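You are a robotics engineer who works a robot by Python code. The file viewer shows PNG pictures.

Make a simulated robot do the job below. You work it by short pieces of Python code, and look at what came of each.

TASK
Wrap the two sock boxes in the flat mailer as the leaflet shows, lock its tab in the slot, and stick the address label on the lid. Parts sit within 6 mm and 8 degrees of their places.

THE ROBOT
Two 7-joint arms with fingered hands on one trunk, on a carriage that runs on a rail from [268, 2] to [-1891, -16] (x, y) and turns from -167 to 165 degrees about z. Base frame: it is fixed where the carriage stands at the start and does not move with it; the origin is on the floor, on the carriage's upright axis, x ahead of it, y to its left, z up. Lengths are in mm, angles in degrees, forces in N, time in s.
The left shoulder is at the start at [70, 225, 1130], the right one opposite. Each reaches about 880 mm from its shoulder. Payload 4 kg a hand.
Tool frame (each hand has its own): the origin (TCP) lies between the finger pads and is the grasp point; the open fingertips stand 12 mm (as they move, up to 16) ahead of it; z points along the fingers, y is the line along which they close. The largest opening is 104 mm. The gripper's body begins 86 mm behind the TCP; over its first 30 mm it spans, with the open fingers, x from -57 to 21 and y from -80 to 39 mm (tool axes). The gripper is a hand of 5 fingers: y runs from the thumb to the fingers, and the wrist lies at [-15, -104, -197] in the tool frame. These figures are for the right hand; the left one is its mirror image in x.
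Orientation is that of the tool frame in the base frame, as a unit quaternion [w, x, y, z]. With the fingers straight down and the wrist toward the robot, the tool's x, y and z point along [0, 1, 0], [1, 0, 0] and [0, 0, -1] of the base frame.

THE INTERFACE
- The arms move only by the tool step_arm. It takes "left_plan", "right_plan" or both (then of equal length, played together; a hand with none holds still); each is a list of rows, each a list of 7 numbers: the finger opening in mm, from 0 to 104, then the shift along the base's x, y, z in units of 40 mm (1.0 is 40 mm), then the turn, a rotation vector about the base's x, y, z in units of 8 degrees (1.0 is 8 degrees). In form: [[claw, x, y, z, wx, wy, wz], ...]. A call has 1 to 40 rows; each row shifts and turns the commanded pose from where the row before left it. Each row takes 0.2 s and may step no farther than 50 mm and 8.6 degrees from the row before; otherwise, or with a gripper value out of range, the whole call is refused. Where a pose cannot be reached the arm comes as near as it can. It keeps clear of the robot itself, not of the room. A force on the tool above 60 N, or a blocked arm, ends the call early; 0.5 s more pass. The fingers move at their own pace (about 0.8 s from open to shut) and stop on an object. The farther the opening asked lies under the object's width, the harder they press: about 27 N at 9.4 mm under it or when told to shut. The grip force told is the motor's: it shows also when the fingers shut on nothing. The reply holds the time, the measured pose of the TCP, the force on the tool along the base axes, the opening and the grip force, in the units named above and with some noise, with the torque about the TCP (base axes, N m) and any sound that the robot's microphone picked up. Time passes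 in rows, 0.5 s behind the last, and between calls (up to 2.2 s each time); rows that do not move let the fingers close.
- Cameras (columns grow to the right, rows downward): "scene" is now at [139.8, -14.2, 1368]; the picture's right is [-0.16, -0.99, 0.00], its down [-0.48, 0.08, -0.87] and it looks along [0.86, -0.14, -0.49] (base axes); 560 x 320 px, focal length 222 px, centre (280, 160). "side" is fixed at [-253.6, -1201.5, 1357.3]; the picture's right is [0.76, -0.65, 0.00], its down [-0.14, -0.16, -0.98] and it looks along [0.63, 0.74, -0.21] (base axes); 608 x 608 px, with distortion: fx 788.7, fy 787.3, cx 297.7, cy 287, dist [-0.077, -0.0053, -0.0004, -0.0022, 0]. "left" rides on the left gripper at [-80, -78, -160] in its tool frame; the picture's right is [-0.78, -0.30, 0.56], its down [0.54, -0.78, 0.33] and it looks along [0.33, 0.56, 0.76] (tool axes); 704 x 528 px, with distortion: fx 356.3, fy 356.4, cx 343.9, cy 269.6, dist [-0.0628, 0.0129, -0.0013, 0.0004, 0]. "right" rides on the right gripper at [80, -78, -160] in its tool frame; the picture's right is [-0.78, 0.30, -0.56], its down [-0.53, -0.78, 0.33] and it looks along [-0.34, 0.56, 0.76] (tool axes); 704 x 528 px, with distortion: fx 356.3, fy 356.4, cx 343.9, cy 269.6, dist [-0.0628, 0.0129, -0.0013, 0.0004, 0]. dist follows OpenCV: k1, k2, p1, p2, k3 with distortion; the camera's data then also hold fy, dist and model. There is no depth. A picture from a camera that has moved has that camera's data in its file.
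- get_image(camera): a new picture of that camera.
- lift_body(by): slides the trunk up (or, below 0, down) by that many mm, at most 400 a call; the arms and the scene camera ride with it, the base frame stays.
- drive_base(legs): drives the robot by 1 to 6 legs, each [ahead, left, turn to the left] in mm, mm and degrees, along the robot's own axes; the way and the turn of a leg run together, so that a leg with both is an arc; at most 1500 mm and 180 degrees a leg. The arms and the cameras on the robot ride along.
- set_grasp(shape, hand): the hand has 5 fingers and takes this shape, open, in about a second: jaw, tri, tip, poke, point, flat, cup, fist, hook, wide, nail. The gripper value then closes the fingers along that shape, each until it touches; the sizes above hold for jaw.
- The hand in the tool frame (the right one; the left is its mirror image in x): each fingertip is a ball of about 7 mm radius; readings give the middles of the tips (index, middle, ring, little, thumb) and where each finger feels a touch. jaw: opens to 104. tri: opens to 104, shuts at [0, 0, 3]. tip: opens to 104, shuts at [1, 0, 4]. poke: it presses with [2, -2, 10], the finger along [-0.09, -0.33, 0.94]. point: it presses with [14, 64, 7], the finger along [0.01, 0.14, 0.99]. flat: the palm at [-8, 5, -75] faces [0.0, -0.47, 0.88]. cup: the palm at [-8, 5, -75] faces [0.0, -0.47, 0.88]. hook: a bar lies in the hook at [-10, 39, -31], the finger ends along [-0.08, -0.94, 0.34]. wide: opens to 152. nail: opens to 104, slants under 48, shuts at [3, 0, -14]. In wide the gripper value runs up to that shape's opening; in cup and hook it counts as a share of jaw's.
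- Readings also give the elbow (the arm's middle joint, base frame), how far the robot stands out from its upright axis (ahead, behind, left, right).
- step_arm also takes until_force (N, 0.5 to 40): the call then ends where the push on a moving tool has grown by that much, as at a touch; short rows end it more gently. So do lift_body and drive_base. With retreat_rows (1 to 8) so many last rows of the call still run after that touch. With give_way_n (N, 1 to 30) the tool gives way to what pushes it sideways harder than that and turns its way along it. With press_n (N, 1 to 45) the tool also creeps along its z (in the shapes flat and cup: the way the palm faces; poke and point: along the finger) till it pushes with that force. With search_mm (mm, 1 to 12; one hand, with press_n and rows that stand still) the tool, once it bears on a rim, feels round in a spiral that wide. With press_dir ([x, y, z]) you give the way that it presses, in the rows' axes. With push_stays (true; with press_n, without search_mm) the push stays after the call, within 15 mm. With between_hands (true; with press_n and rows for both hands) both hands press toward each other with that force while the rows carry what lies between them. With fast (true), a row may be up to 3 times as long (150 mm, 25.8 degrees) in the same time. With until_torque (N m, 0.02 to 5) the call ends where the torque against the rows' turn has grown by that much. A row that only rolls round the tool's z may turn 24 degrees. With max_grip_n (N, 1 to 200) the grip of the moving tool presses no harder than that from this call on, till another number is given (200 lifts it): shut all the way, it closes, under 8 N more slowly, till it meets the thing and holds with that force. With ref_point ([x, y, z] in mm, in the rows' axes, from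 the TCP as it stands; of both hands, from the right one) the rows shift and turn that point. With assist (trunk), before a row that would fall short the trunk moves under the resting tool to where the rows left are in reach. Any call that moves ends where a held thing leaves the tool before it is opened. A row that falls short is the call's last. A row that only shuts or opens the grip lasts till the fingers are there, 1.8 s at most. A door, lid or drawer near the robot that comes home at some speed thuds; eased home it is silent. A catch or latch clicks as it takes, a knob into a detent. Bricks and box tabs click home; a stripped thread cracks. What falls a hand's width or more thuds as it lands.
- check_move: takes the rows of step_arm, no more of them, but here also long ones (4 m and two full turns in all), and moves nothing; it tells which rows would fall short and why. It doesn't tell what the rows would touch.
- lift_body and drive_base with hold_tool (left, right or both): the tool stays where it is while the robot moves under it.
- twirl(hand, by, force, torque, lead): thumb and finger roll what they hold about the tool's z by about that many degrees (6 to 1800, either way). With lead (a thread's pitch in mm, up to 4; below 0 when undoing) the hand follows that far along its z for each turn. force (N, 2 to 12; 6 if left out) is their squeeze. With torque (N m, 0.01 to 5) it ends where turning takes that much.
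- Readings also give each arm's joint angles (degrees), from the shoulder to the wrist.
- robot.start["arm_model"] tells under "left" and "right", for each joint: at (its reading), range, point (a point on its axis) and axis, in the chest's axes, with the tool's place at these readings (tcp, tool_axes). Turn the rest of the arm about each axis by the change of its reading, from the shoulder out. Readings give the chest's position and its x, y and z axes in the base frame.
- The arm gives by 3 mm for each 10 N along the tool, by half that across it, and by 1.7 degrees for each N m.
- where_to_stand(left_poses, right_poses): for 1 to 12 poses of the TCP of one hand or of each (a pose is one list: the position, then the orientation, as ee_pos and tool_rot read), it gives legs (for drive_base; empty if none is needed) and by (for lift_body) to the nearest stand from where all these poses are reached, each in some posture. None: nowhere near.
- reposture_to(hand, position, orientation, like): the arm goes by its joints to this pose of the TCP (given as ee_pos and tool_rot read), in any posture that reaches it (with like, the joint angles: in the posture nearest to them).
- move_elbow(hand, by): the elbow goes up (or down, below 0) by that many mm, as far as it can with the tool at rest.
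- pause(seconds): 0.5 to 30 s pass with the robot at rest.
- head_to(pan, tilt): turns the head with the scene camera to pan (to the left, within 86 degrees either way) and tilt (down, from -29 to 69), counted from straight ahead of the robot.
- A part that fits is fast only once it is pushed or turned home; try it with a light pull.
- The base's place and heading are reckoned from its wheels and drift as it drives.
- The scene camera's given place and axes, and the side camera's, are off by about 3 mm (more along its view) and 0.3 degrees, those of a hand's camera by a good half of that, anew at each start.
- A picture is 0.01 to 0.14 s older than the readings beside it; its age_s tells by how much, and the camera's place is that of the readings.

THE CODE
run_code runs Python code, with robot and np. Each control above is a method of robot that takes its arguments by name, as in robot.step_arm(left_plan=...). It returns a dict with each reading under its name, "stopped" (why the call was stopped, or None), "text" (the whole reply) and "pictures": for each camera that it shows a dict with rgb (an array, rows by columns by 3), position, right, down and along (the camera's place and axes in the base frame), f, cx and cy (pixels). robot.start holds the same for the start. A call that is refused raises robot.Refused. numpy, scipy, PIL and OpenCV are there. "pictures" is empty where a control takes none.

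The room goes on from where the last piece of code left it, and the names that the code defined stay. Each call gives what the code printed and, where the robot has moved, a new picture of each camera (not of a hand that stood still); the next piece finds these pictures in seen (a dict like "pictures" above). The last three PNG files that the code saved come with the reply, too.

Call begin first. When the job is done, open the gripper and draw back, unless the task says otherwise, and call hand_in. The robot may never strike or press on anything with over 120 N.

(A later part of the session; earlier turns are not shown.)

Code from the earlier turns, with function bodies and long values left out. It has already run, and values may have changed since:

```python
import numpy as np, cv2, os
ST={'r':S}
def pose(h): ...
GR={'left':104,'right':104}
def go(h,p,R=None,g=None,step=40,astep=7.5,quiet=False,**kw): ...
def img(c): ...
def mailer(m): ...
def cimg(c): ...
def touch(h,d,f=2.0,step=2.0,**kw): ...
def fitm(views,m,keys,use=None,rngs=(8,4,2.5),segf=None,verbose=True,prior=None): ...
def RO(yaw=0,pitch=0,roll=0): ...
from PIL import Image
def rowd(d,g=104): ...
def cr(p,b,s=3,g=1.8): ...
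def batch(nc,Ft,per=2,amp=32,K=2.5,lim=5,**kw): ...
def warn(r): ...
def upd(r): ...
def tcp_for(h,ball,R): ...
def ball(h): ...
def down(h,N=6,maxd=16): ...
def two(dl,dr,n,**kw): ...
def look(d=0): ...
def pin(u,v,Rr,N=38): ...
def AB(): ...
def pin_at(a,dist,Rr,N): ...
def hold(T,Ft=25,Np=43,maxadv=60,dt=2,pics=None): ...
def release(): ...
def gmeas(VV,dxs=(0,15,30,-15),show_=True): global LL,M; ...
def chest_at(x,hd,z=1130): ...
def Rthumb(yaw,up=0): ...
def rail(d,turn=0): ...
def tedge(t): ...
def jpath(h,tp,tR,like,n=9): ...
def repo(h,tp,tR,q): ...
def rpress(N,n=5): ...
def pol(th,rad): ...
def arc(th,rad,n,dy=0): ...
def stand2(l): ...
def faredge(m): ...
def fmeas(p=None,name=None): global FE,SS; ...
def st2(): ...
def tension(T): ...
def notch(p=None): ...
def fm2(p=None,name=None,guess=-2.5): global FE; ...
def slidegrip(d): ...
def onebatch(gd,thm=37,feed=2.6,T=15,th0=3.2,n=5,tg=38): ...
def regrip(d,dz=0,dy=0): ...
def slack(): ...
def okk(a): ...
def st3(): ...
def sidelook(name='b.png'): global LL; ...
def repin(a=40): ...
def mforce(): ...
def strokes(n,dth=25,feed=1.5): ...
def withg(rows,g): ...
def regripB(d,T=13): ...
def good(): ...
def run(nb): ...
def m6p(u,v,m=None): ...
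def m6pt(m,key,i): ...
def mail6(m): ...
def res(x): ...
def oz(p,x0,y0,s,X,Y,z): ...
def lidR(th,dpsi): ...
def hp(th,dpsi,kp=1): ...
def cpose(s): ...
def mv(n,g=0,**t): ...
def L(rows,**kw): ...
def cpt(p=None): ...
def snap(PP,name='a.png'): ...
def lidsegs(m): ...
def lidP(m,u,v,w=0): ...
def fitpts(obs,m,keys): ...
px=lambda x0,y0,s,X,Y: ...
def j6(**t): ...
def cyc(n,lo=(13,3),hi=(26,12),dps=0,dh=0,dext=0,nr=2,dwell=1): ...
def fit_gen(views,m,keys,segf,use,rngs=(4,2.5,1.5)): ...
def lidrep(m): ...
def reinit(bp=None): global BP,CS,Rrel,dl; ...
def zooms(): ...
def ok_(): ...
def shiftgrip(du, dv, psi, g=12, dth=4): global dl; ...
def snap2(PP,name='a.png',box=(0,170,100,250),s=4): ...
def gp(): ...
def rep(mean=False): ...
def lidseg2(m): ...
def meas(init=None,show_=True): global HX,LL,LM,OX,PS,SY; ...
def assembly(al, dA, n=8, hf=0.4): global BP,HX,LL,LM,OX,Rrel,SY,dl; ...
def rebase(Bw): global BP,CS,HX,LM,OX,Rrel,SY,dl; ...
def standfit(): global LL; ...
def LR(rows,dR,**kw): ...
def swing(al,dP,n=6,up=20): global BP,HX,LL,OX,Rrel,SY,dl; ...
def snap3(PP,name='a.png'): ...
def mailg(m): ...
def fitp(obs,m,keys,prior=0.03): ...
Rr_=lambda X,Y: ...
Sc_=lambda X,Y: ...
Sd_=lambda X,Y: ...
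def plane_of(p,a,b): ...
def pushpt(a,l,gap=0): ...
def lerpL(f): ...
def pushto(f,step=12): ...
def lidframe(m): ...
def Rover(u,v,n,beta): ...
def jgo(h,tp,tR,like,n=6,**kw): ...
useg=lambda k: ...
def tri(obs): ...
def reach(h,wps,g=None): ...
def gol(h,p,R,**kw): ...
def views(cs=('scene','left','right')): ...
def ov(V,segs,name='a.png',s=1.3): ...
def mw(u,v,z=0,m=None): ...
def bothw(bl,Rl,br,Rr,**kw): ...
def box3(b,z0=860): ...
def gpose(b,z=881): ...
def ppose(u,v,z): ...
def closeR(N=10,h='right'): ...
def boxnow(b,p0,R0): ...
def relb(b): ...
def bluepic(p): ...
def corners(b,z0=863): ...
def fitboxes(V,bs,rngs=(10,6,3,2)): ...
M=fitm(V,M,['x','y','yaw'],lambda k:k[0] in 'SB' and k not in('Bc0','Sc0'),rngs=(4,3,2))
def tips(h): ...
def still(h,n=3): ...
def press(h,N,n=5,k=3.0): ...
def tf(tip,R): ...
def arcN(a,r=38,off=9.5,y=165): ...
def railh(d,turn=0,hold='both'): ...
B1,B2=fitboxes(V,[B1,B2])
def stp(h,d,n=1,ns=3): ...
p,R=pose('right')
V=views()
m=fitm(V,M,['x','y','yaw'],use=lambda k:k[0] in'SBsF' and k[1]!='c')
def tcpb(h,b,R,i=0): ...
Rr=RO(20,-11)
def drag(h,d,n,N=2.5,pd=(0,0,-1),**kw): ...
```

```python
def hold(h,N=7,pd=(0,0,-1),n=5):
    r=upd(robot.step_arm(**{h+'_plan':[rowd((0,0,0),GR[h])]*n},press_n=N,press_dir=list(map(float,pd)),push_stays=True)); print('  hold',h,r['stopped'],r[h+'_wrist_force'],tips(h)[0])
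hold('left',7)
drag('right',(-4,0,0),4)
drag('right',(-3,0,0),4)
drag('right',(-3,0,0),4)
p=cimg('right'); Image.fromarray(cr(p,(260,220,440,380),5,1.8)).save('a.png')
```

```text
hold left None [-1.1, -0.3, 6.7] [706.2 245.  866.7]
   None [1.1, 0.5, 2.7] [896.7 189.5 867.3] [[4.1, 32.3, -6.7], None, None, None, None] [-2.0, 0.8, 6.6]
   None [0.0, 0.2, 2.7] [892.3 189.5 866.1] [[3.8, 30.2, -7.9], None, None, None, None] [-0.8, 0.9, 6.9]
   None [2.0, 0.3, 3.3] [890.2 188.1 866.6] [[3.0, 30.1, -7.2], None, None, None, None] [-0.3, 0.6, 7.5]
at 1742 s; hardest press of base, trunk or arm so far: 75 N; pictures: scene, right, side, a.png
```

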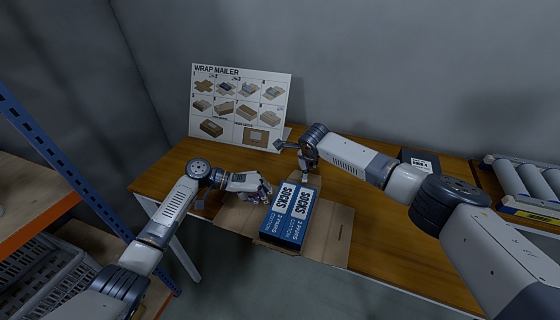

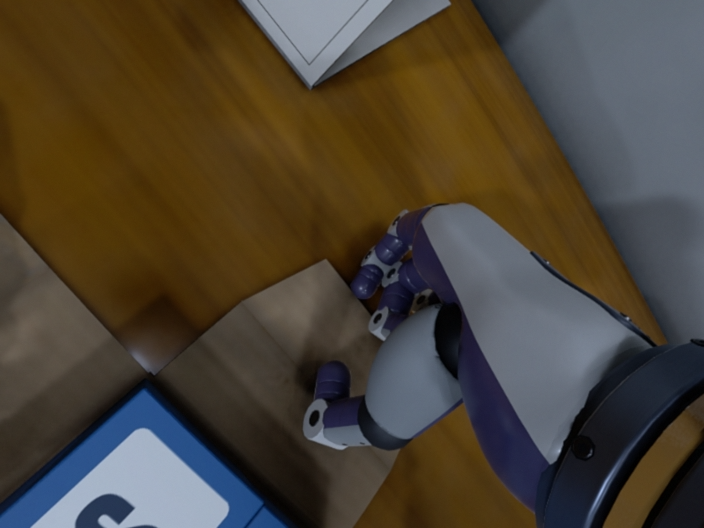

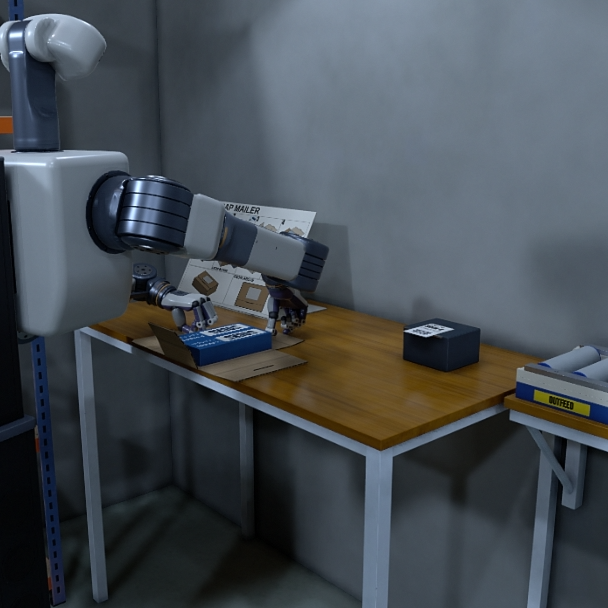

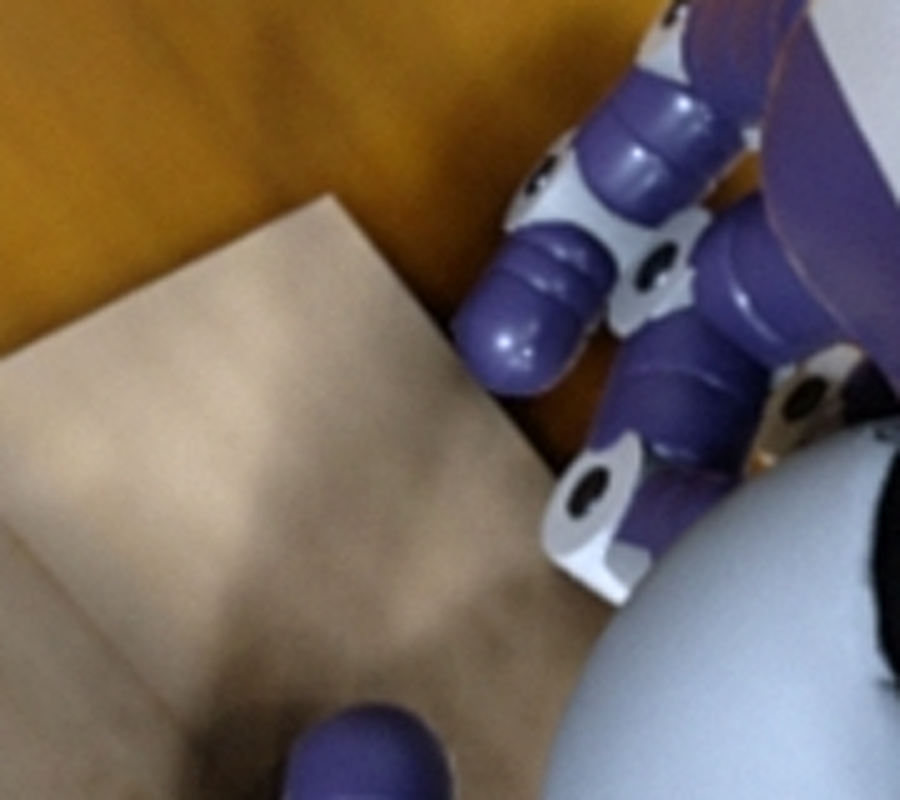

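```python
print(oz(p,260,220,5,332,195,863),oz(p,260,220,5,556,472,863))
F=stp('right',(-1.5,0,2.0),2)
F=stp('right',(-1.0,0,3),2)
F=stp('right',(-1.0,0,4),2)
V=views(); ps=img('side')
Image.fromarray(np.hstack([cr(V[2][1],(260,220,440,380),5,1.8),cr(ps,(230,290,330,370),10,1.5)])).save('a.png')
```

```text
[887.3 215.7 863. ] [888.5 175.2 863. ]
   [4.6 0.7 0.3] [890.7 187.7 867.2] [5.6, 23.7, -6.2]
   [ 6.5 -0.4 -0.2] [889.2 184.8 871.2] [4.3, 23.2, -4.9]
   [ 7.  -1.8  0.1] [888.6 184.4 874. ] [4.6, 23.2, -6.2]
at 1747 s; hardest press of base, trunk or arm so far: 75 N; pictures: scene, right, side, a.png
```

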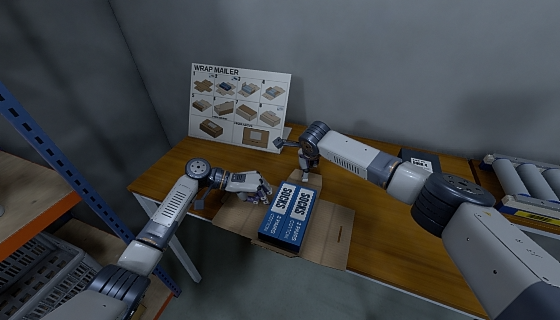

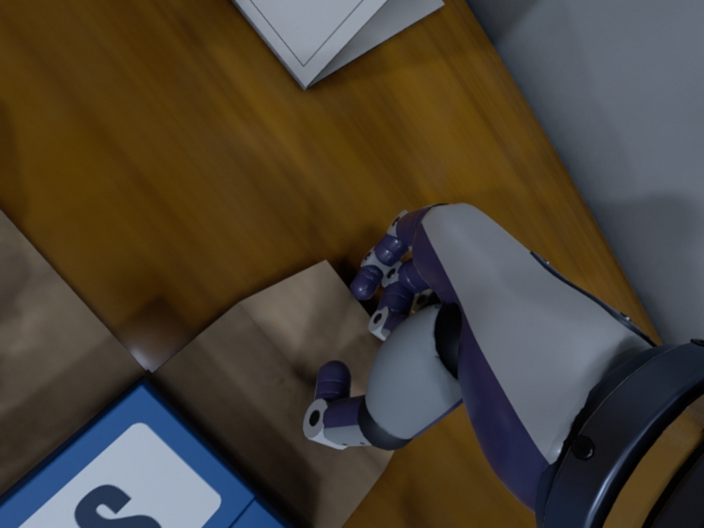

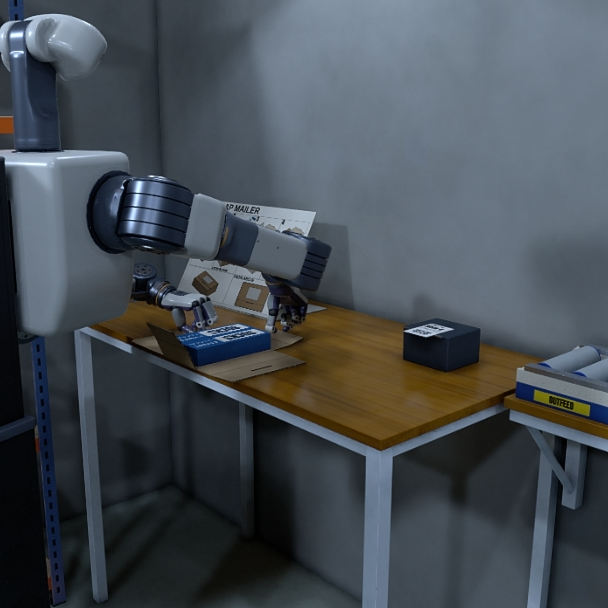

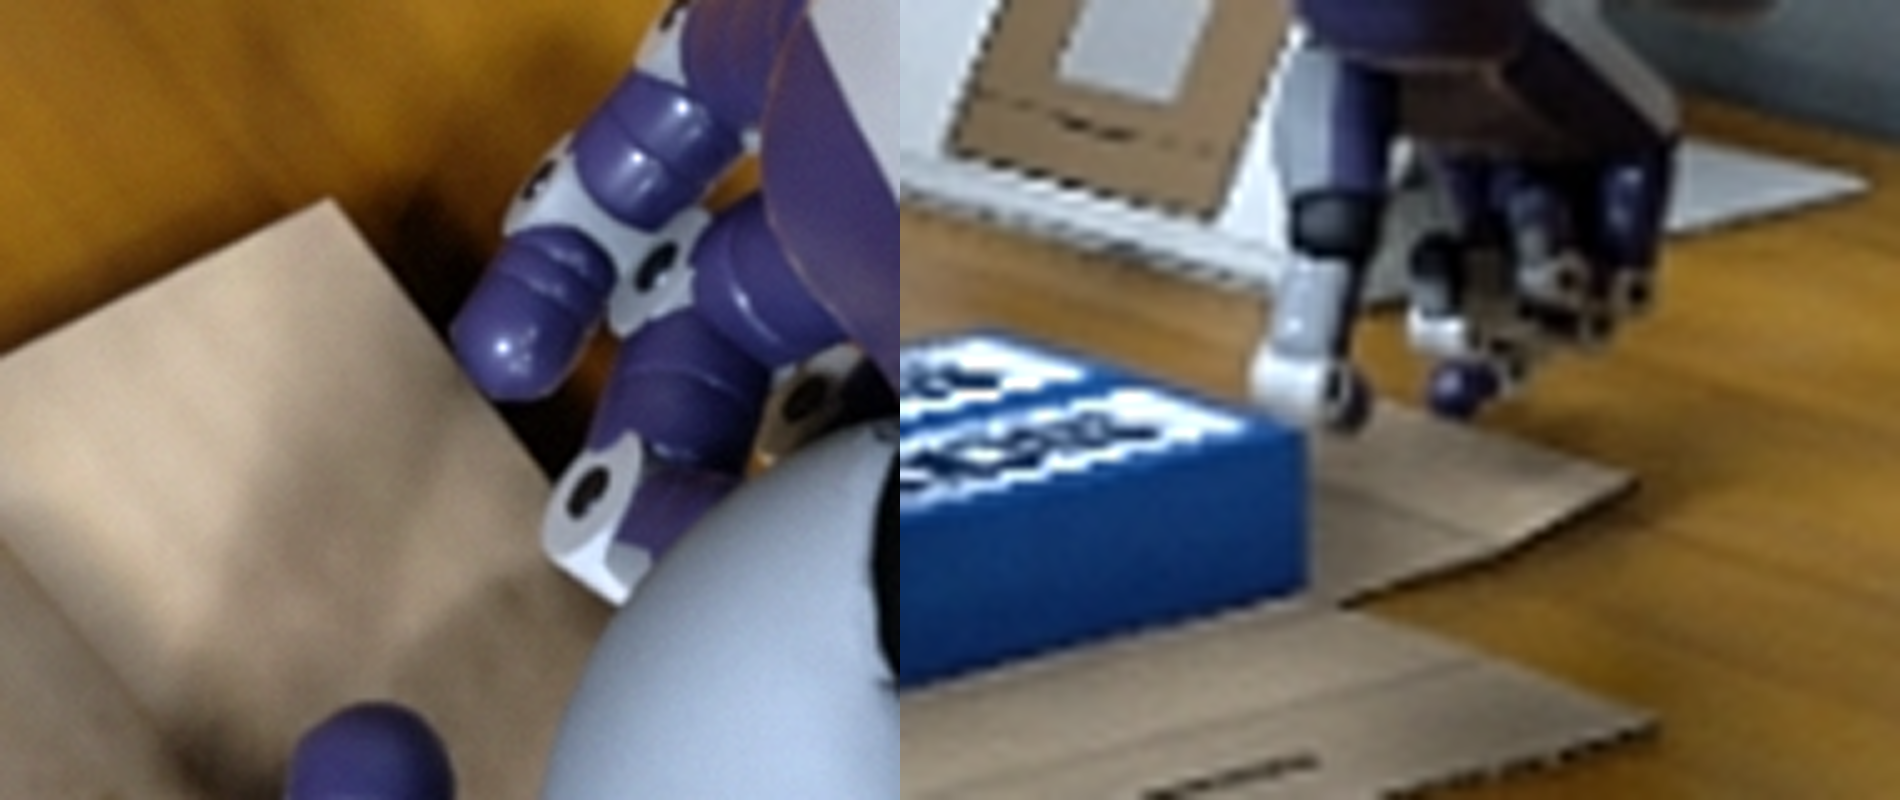

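```python
th=9.0
for i in range(3):
    th2=th+10; t=np.radians((th+th2)/2); d=50.7*np.radians(10)*np.array([-np.sin(t),0,np.cos(t)])
    drag('right',d,5,N=4.5,pd=(-np.cos(t),0,-np.sin(t))); th=th2
V=views(); ps=img('side')
Image.fromarray(np.hstack([cr(V[2][1],(260,220,440,380),5,1.8),cr(ps,(230,290,330,370),10,1.5)])).save('a.png')
```

```text
None [5.4, -0.5, 0.7] [888.4 186.3 884.1] [[4.4, 21.6, -6.9], None, None, None, None] [-3.5, -0.5, 6.1]
   None [4.1, -2.3, 0.5] [886.1 186.6 894.7] [[4.7, 22.8, -6.3], None, None, None, None] [-3.8, 0.5, 6.8]
   None [6.9, -0.3, 1.5] [882.6 185.  899.5] [[5.3, 23.8, -5.9], None, None, None, None] [-3.1, 0.2, 6.6]
at 1751 s; hardest press of base, trunk or arm so far: 75 N; pictures: scene, right, side, a.png
```

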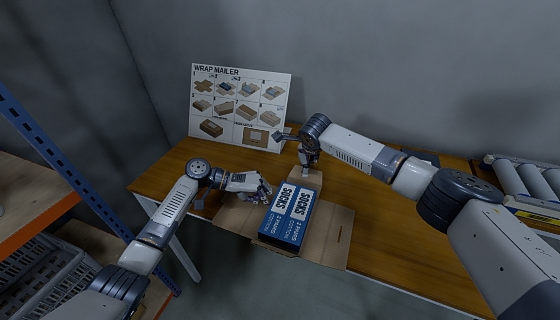

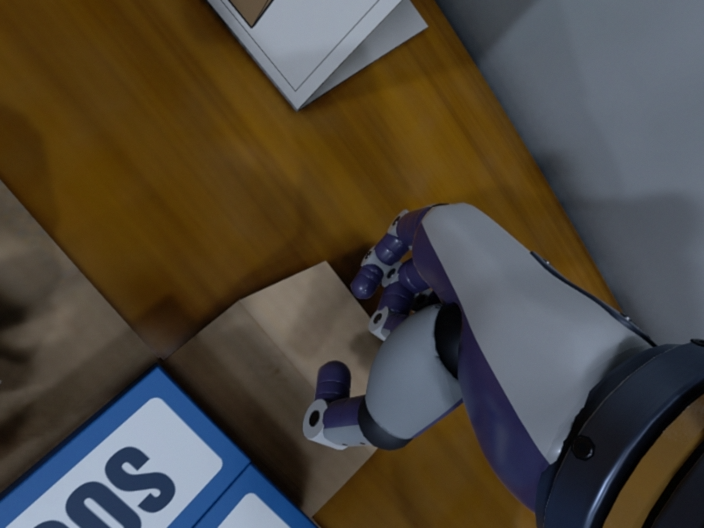

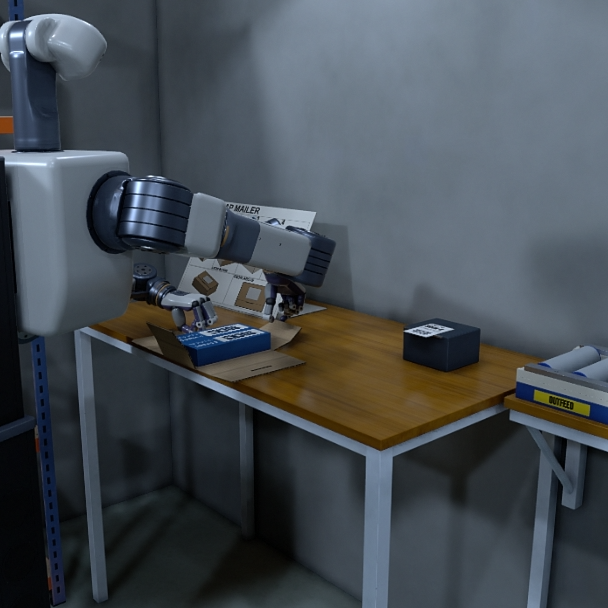

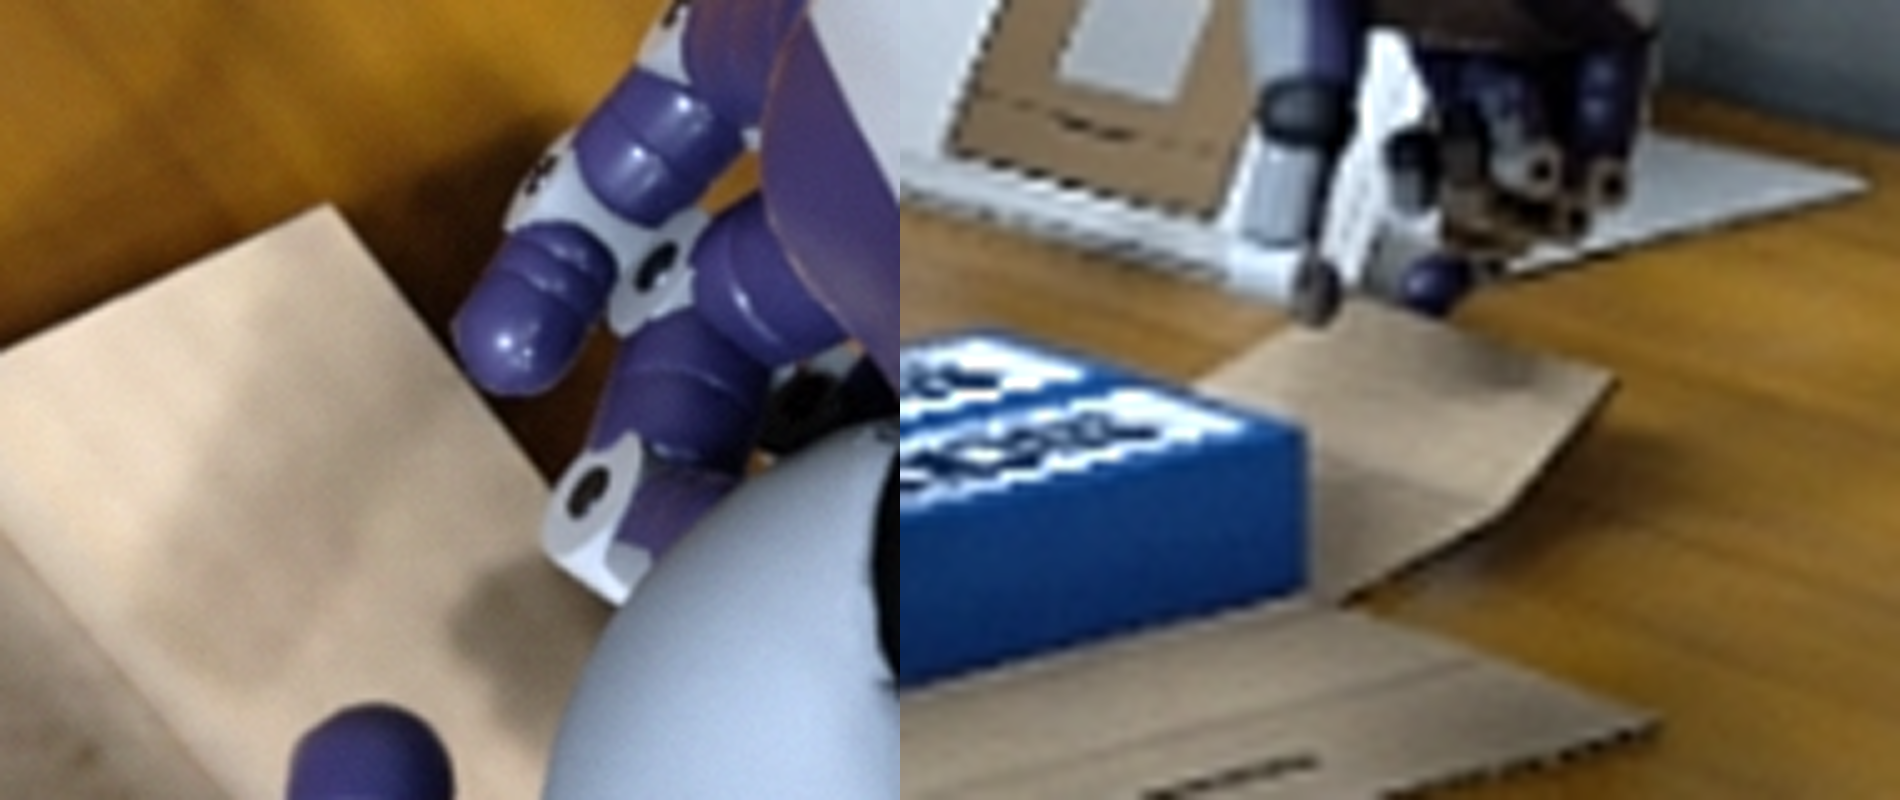

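```python
for t in(35,43,51,58):
    t=np.radians(t); d=9*np.array([-np.sin(t),0,np.cos(t)])
    t2=t-np.radians(10)
    drag('right',d,4,N=3.5,pd=(-np.cos(t2),0,-np.sin(t2)))
    if np.linalg.norm(ST['r']['right_wrist_force'])<1.0: break
V=views(); ps=img('side')
Image.fromarray(np.hstack([cr(V[2][1],(260,220,440,380),5,1.8),cr(ps,(220,280,320,360),10,1.5)])).save('a.png')
```

```text
None [6.0, -1.3, 1.3] [878.6 186.7 910.2] [[5.1, 20.6, -6.9], None, None, None, None] [-4.0, 1.1, 7.4]
   None [4.8, -0.7, -0.4] [875.5 186.  918.1] [[4.3, 23.0, -6.1], None, None, None, None] [-3.7, -0.1, 6.6]
   None [6.0, -1.5, 1.9] [868.4 185.2 925.4] [[5.1, 23.0, -7.4], None, None, None, None] [-2.9, -0.2, 7.2]
   None [0.5, 0.0, -0.1] [856.9 188.3 928.2] None [-2.4, 0.0, 6.8]
at 1756 s; hardest press of base, trunk or arm so far: 75 N; pictures: scene, right, side, a.png
```

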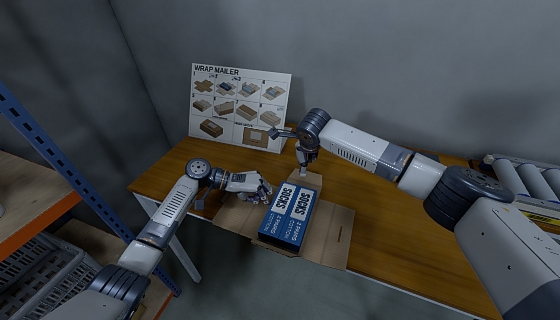

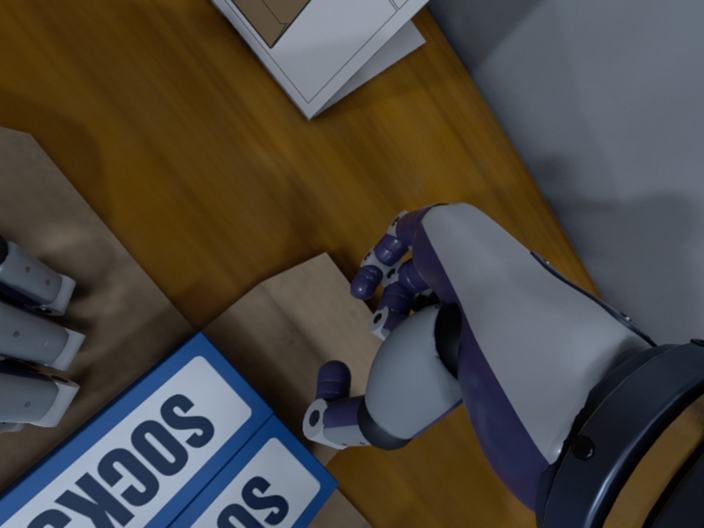

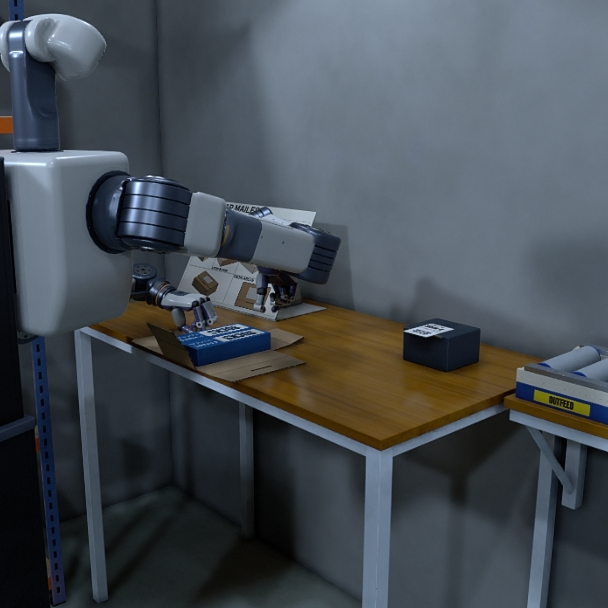

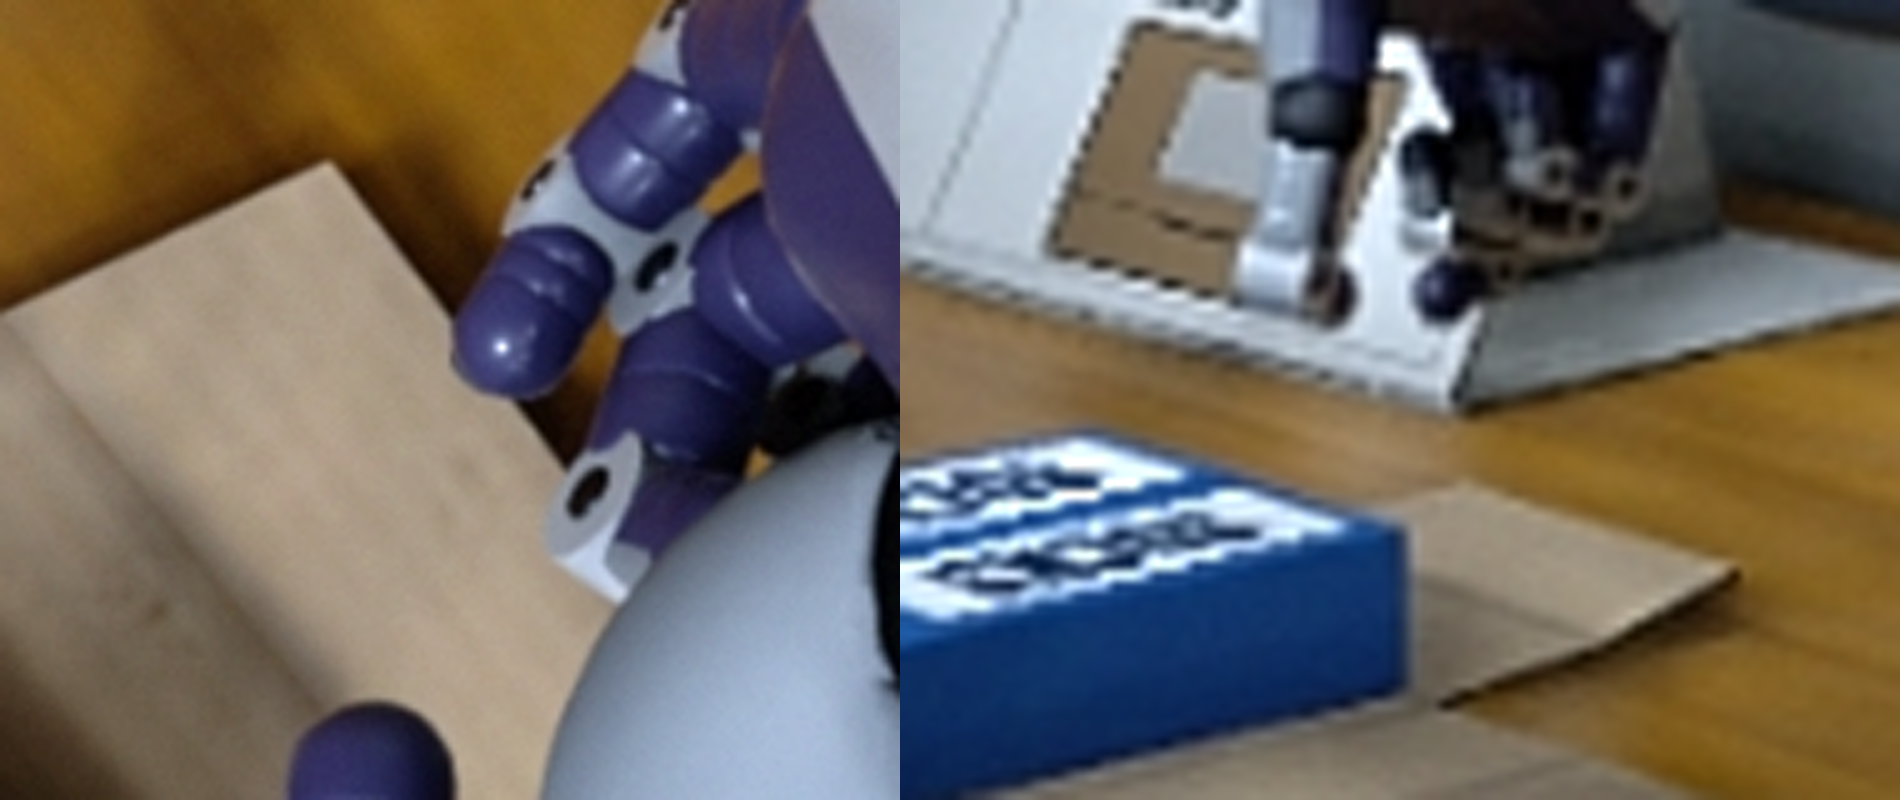

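```python
m=fitm(V,M,['x','y','yaw'],use=lambda k:k[0] in'SBs' and k[1]!='c')
m=fitm(V+[('side',ps)],{**m,'aF':1,'aF2':8},['aF','aF2'],use=lambda k:k[0] in'F' and k[1]!='c'); M.update(m)
B1,B2=fitboxes(V,[B1,B2])
ov(V,list(mailer(m).values())+box3(B1,863)+box3(B2,863)); print(mailer(M)['Fe'])
```

```text
{'x': 687.5, 'y': 160.0, 'yaw': 1.0} n 231 med 0.55
{'aF': 2.9, 'aF2': 3.0} n 125 med 0.48
  n 208 med 0.43
  on base u 4.6 v 32.7 yaw 1.9
  on base u 1.8 v -25.5 yaw 0.0
(array([887.8, 212.6, 870.9]), array([889.5, 114.3, 870.9]))
at 1756 s; hardest press of base, trunk or arm so far: 75 N; pictures: a.png
```

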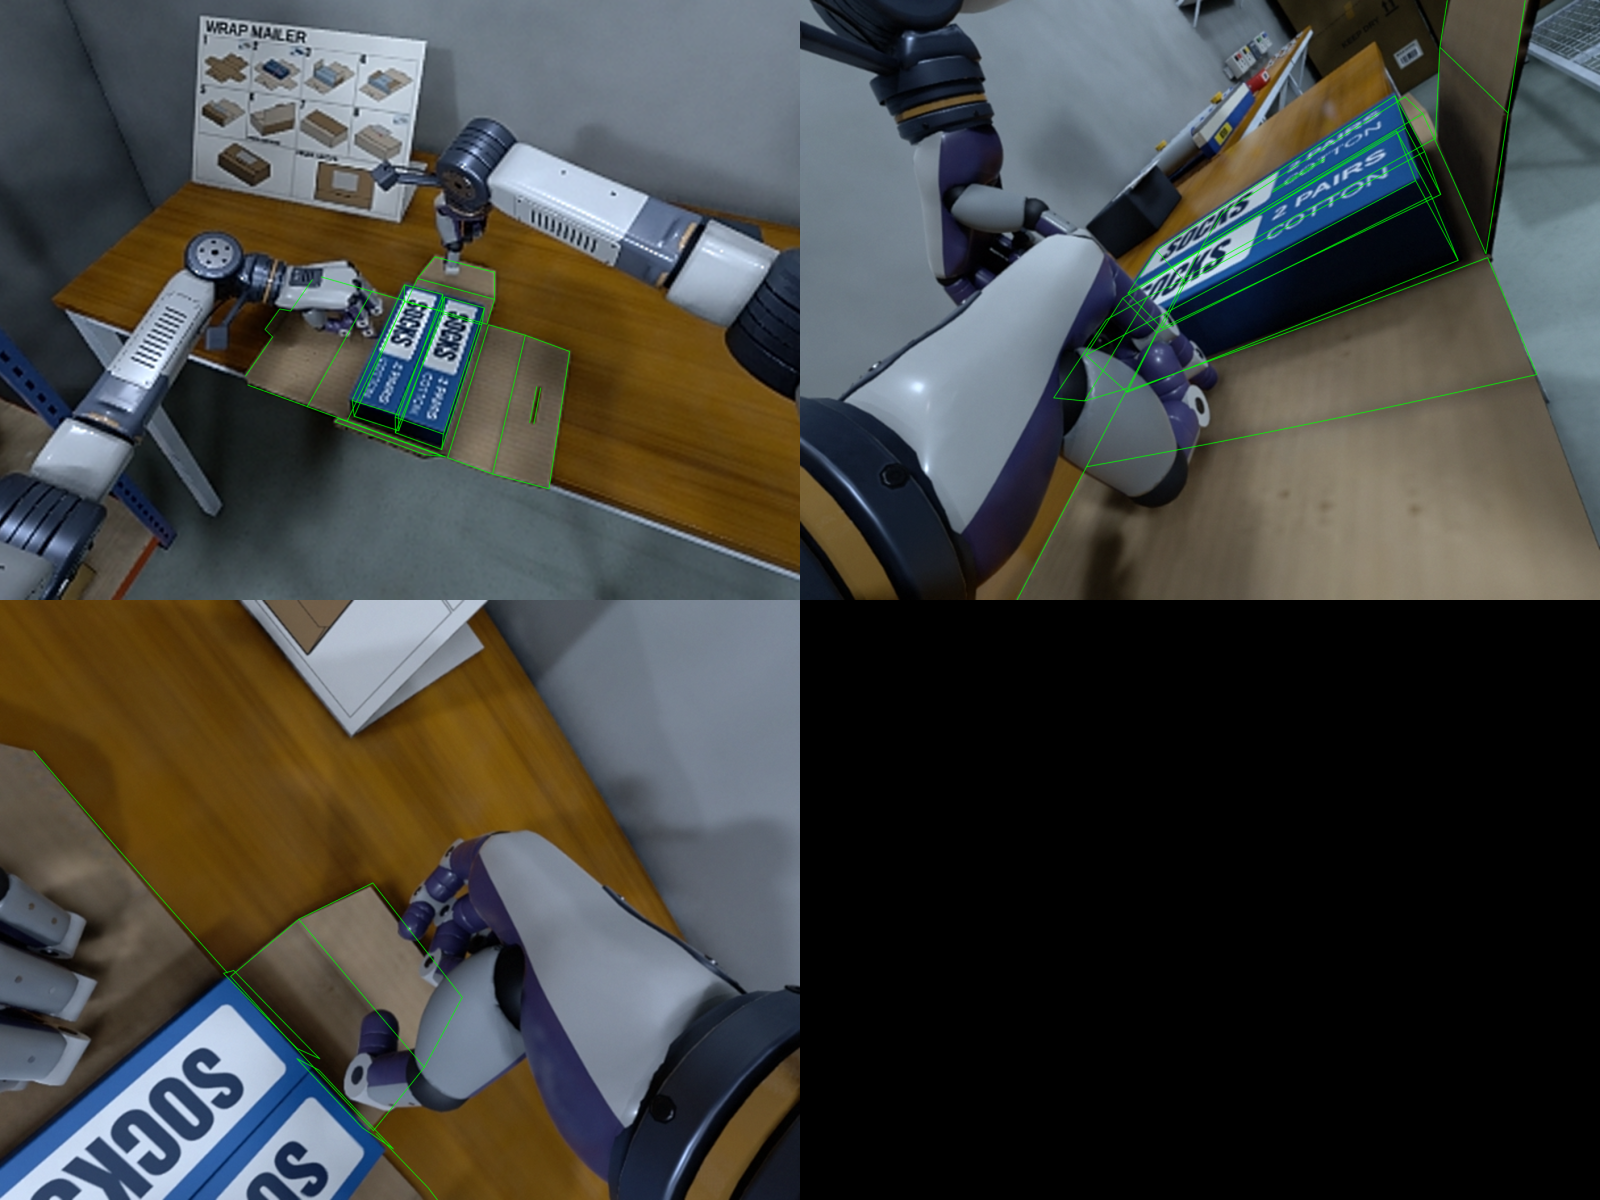

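```python
def bgo(h,b,R,i=0,**kw):
    r=gol(h,tcpb(h,b,R,i),R,quiet=True,**kw); F=still(h,3); print('  ',r['stopped'],F,tips(h)[i],ST['r'].get(h+'_touch')); return F
bgo('right',mw(220,20,62),Rr); bgo('right',mw(218,20,16),Rr)
touch('right',(0,0,-14),1.5)
drag('right',(-6,0,0),5,N=1.5); drag('right',(-4,0,0),4,N=1.5)
p=cimg('right'); Image.fromarray(cr(p,(260,220,440,380),5,1.8)).save('a.png')
```

```text
None [-0.1 -0.1  0.1] [908.4 184.6 921. ] [[5.1, 23.0, -7.4], None, None, None, None]
   None [ 0.  -0.1  0.2] [903.7 183.3 877.2] [[5.1, 23.0, -7.4], None, None, None, None]
t=1761.4 stopped=stopped in row 7 (right hand): the force on the tool changed by as much as was asked; the commanded pose now lies on the row's line, as far along as the tool got
  right p=[880.6, 171.7, 858.4] q=[-0.054, 0.57, 0.816, -0.079] F=[0.6, -0.1, 0.5] T=[0.0, -0.03, -0.02] gap=37.2 gf=0.0
  left_touch: [[-2.0, 0.9, 7.5], None, None, None, None]
  right_touch: [[3.6, 31.0, -7.3], None, None, None, None]
   None [0.3, 0.4, 0.6] [899.4 183.2 867. ] [[3.8, 31.2, -7.3], None, None, None, None] [-1.8, -0.3, 6.3]
   None [-0.2, -0.3, 1.1] [895.9 183.1 867.8] [[3.5, 31.7, -6.8], None, None, None, None] [-1.1, 0.4, 6.8]
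at 1764 s; hardest press of base, trunk or arm so far: 75 N; pictures: scene, right, side, a.png
```

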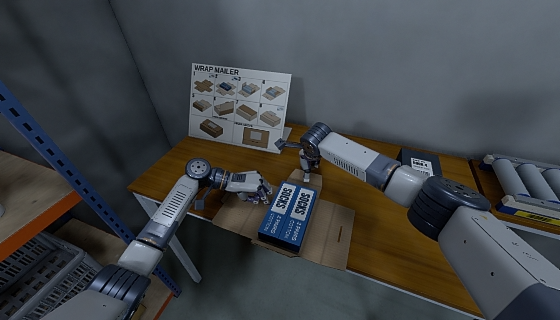

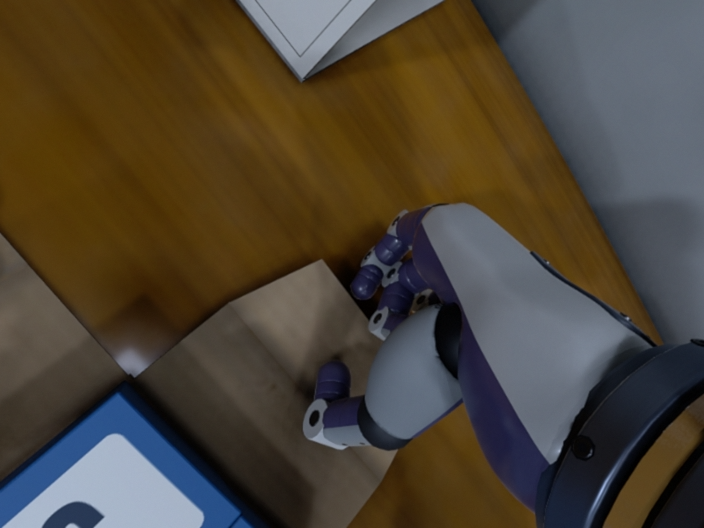

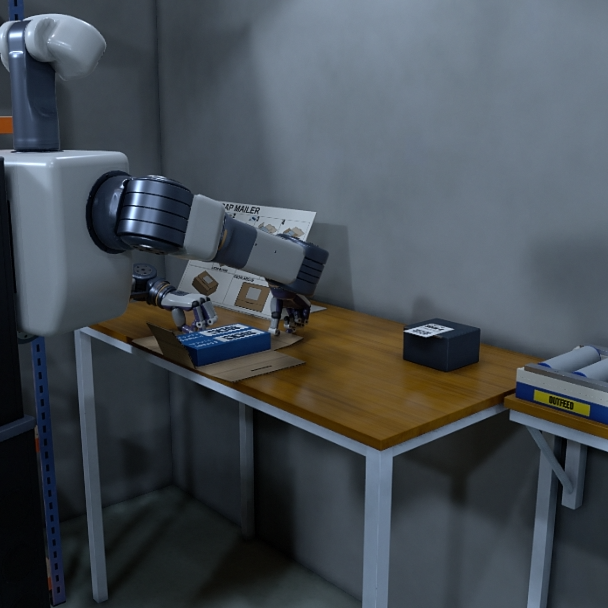

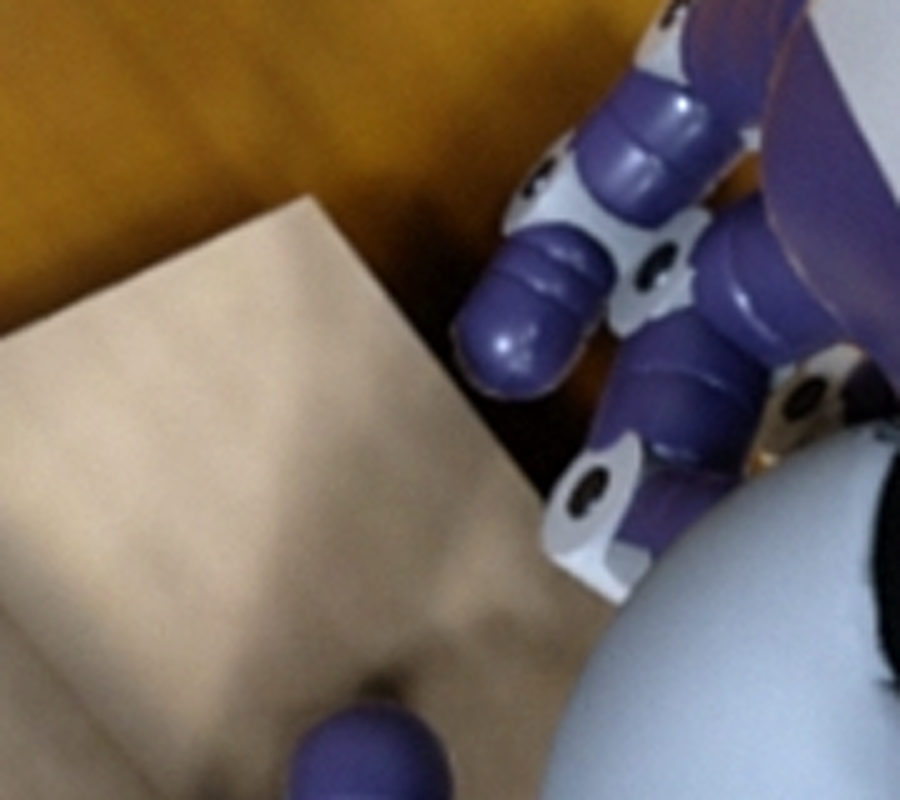

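```python
drag('right',(-4,0,0),4,N=1.5)
p1=cimg('right')
for t in(6,12,18):
    t=np.radians(t); d=10*np.array([-np.sin(t),0,np.cos(t)])
    drag('right',d,4,N=2.0,pd=(-np.cos(t),0,-np.sin(t)))
p=cimg('right'); ps=img('side'); Image.fromarray(np.hstack([cr(p1,(260,220,440,380),4,1.8),cr(p,(260,220,440,380),4,1.8),cr(ps,(230,290,310,370),8,1.5)])).save('a.png')
```

```text
None [1.0, 1.0, 1.9] [892.6 182.1 868. ] [[3.8, 30.8, -7.2], None, None, None, None] [-1.6, 1.8, 7.2]
   None [0.1, 0.0, 0.1] [889.3 182.  876.2] [[4.5, 21.5, -11.8], None, None, None, None] [-2.8, 0.5, 7.4]
   None [1.6, 1.3, 0.5] [886.3 183.5 885.8] [[3.0, 22.5, -10.7], None, None, None, None] [-2.0, 0.0, 6.8]
   None [3.1, 0.6, 1.6] [881.9 184.2 896.1] [[3.0, 21.5, -10.2], None, None, None, None] [-2.2, -0.4, 7.7]
at 1769 s; hardest press of base, trunk or arm so far: 75 N; pictures: scene, right, side
```

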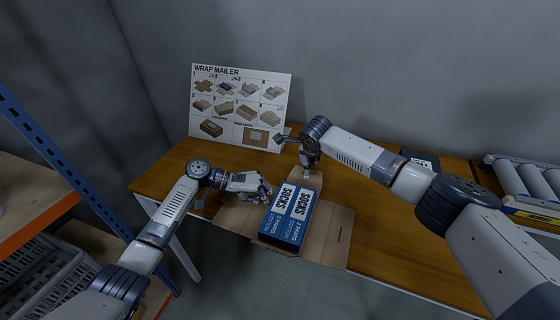

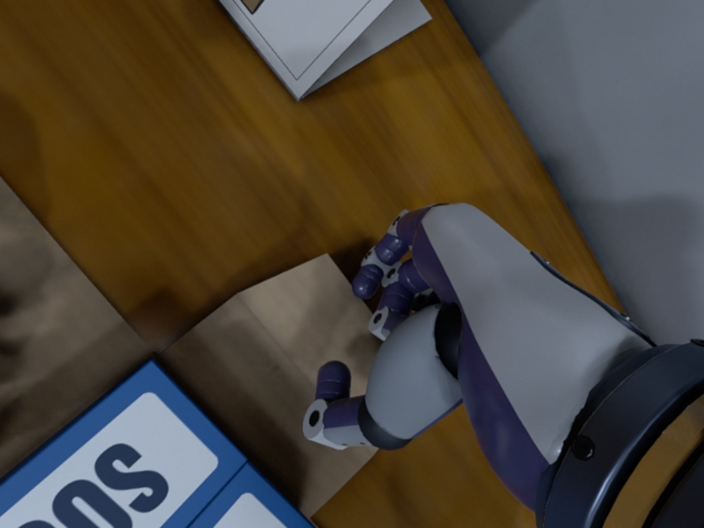

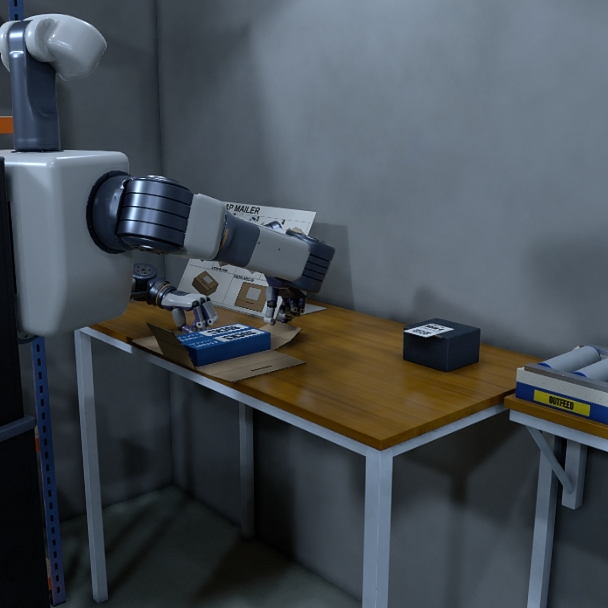

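```python
HF=mw(M['L']/2,0,2)
def polF():
    b=tips('right')[0]-HF; return np.hypot(b[0],b[2]),np.degrees(np.arctan2(b[2],b[0]))
for i in range(5):
    rho,ph=polF(); t=np.radians(ph+4); d=rho*np.radians(8)*np.array([-np.sin(t),0,np.cos(t)])
    drag('right',d,4,N=1.6,pd=(-np.cos(t),0,-np.sin(t))); print(np.round(polF(),1))
    if ST['r'].get('right_touch') is None or np.linalg.norm(ST['r']['right_wrist_force'])<0.5 or polF()[0]<88: break
p=cimg('right'); ps=img('side'); Image.fromarray(np.hstack([cr(p,(260,220,440,380),4,1.8),cr(ps,(220,280,300,360),8,1.5)])).save('b.png')
```

```text
None [1.9, 0.2, 0.0] [877.8 183.  908.4] [[2.1, 22.2, -10.5], None, None, None, None] [-2.7, -0.6, 7.7]
[99.1 27.9]
   None [2.1, -0.8, 0.5] [871.2 183.8 920.8] [[3.8, 22.3, -7.0], None, None, None, None] [-2.8, 1.5, 6.9]
[100.1  36. ]
   None [2.4, 1.3, 0.2] [863.8 182.3 930.8] [[4.7, 22.6, -8.1], None, None, None, None] [-2.1, -0.4, 8.1]
[100.7  43.1]
   None [3.3, 1.0, 1.1] [852.8 181.4 940.8] [[3.5, 22.1, -7.6], None, None, None, None] [-1.8, 0.2, 7.1]
[100.6  51.5]
   None [1.4, -0.2, 0.3] [842.4 181.9 950. ] [[4.2, 22.3, -6.6], None, None, None, None] [-1.7, 0.2, 8.0]
[102.3  59.3]
at 1775 s; hardest press of base, trunk or arm so far: 75 N; pictures: scene, right, side, b.png
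```

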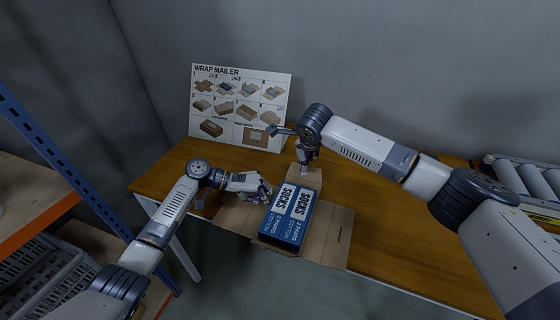

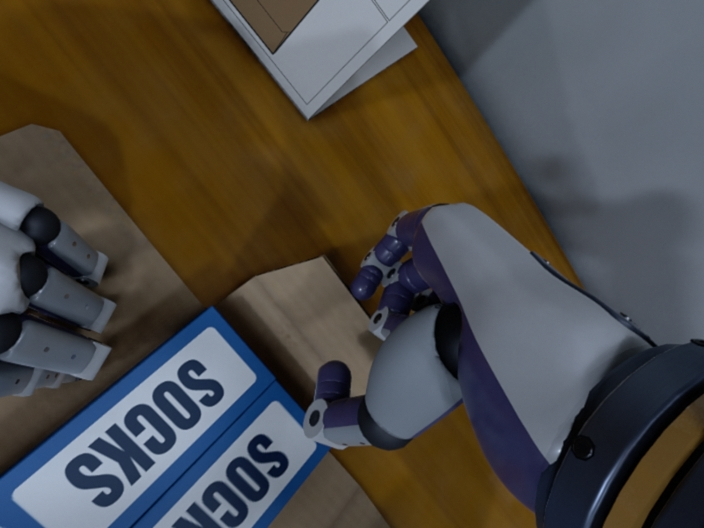

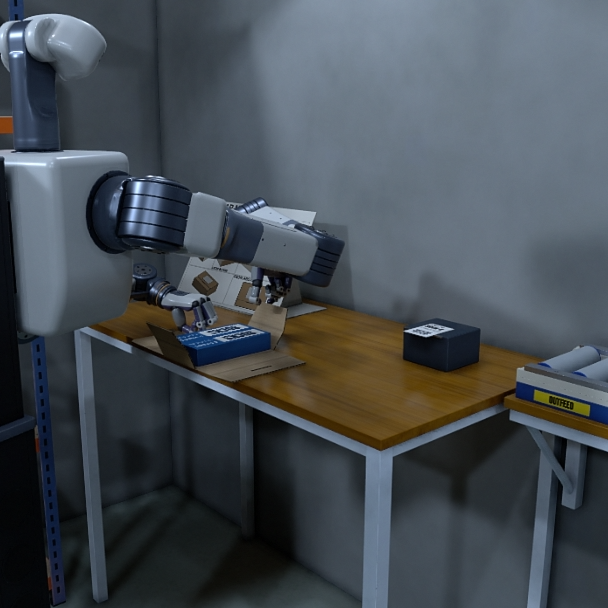

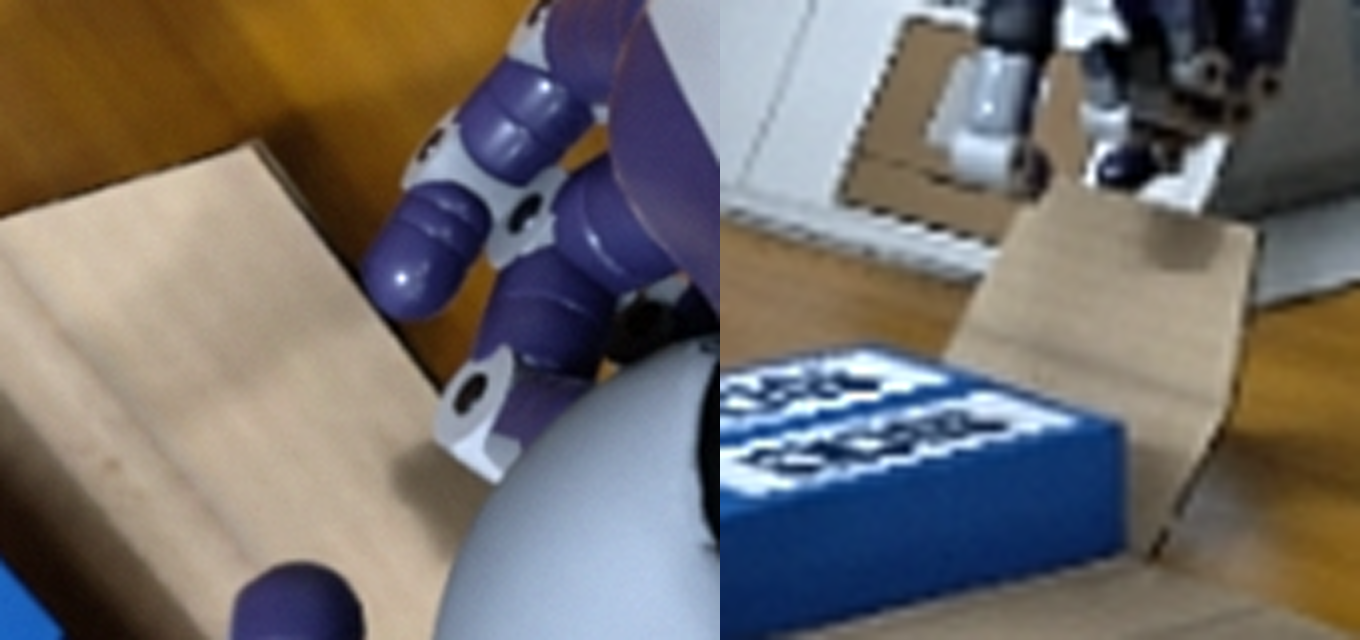

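```python
def arcF(ph,rho,v=20): 
    t=np.radians(ph); return mw(M['L']/2+rho*np.cos(t),v,2+rho*np.sin(t))
for ph,rho in((66,99),(73,95),(80,91),(87,89)):
    F=bgo('right',arcF(ph,rho),Rr,step=3); print(np.round(polF(),1))
    if np.linalg.norm(F)>5: break
p=cimg('right'); ps=img('side'); Image.fromarray(np.hstack([cr(p,(260,220,440,380),4,1.8),cr(ps,(210,275,290,355),8,1.5)])).save('b.png')
```

```text
None [2.5 0.  3.3] [829.1 183.2 954. ] [[3.2, 22.2, -10.9], None, None, None, None]
[99.9 67.1]
   None [ 0.6 -0.1  0.2] [817.7 181.8 949.8] [[2.7, 20.2, -13.8], None, None, None, None]
[92.  72.6]
   None [ 1.1 -0.   0. ] [805.  180.8 952.7] [[3.5, 20.6, -12.8], None, None, None, None]
[91.9 80.7]
   None [0.8 0.1 1. ] [794.4 182.1 951.4] [[3.8, 20.6, -9.7], None, None, None, None]
[89.5 87.3]
at 1783 s; hardest press of base, trunk or arm so far: 75 N; pictures: scene, right, side, b.png
```

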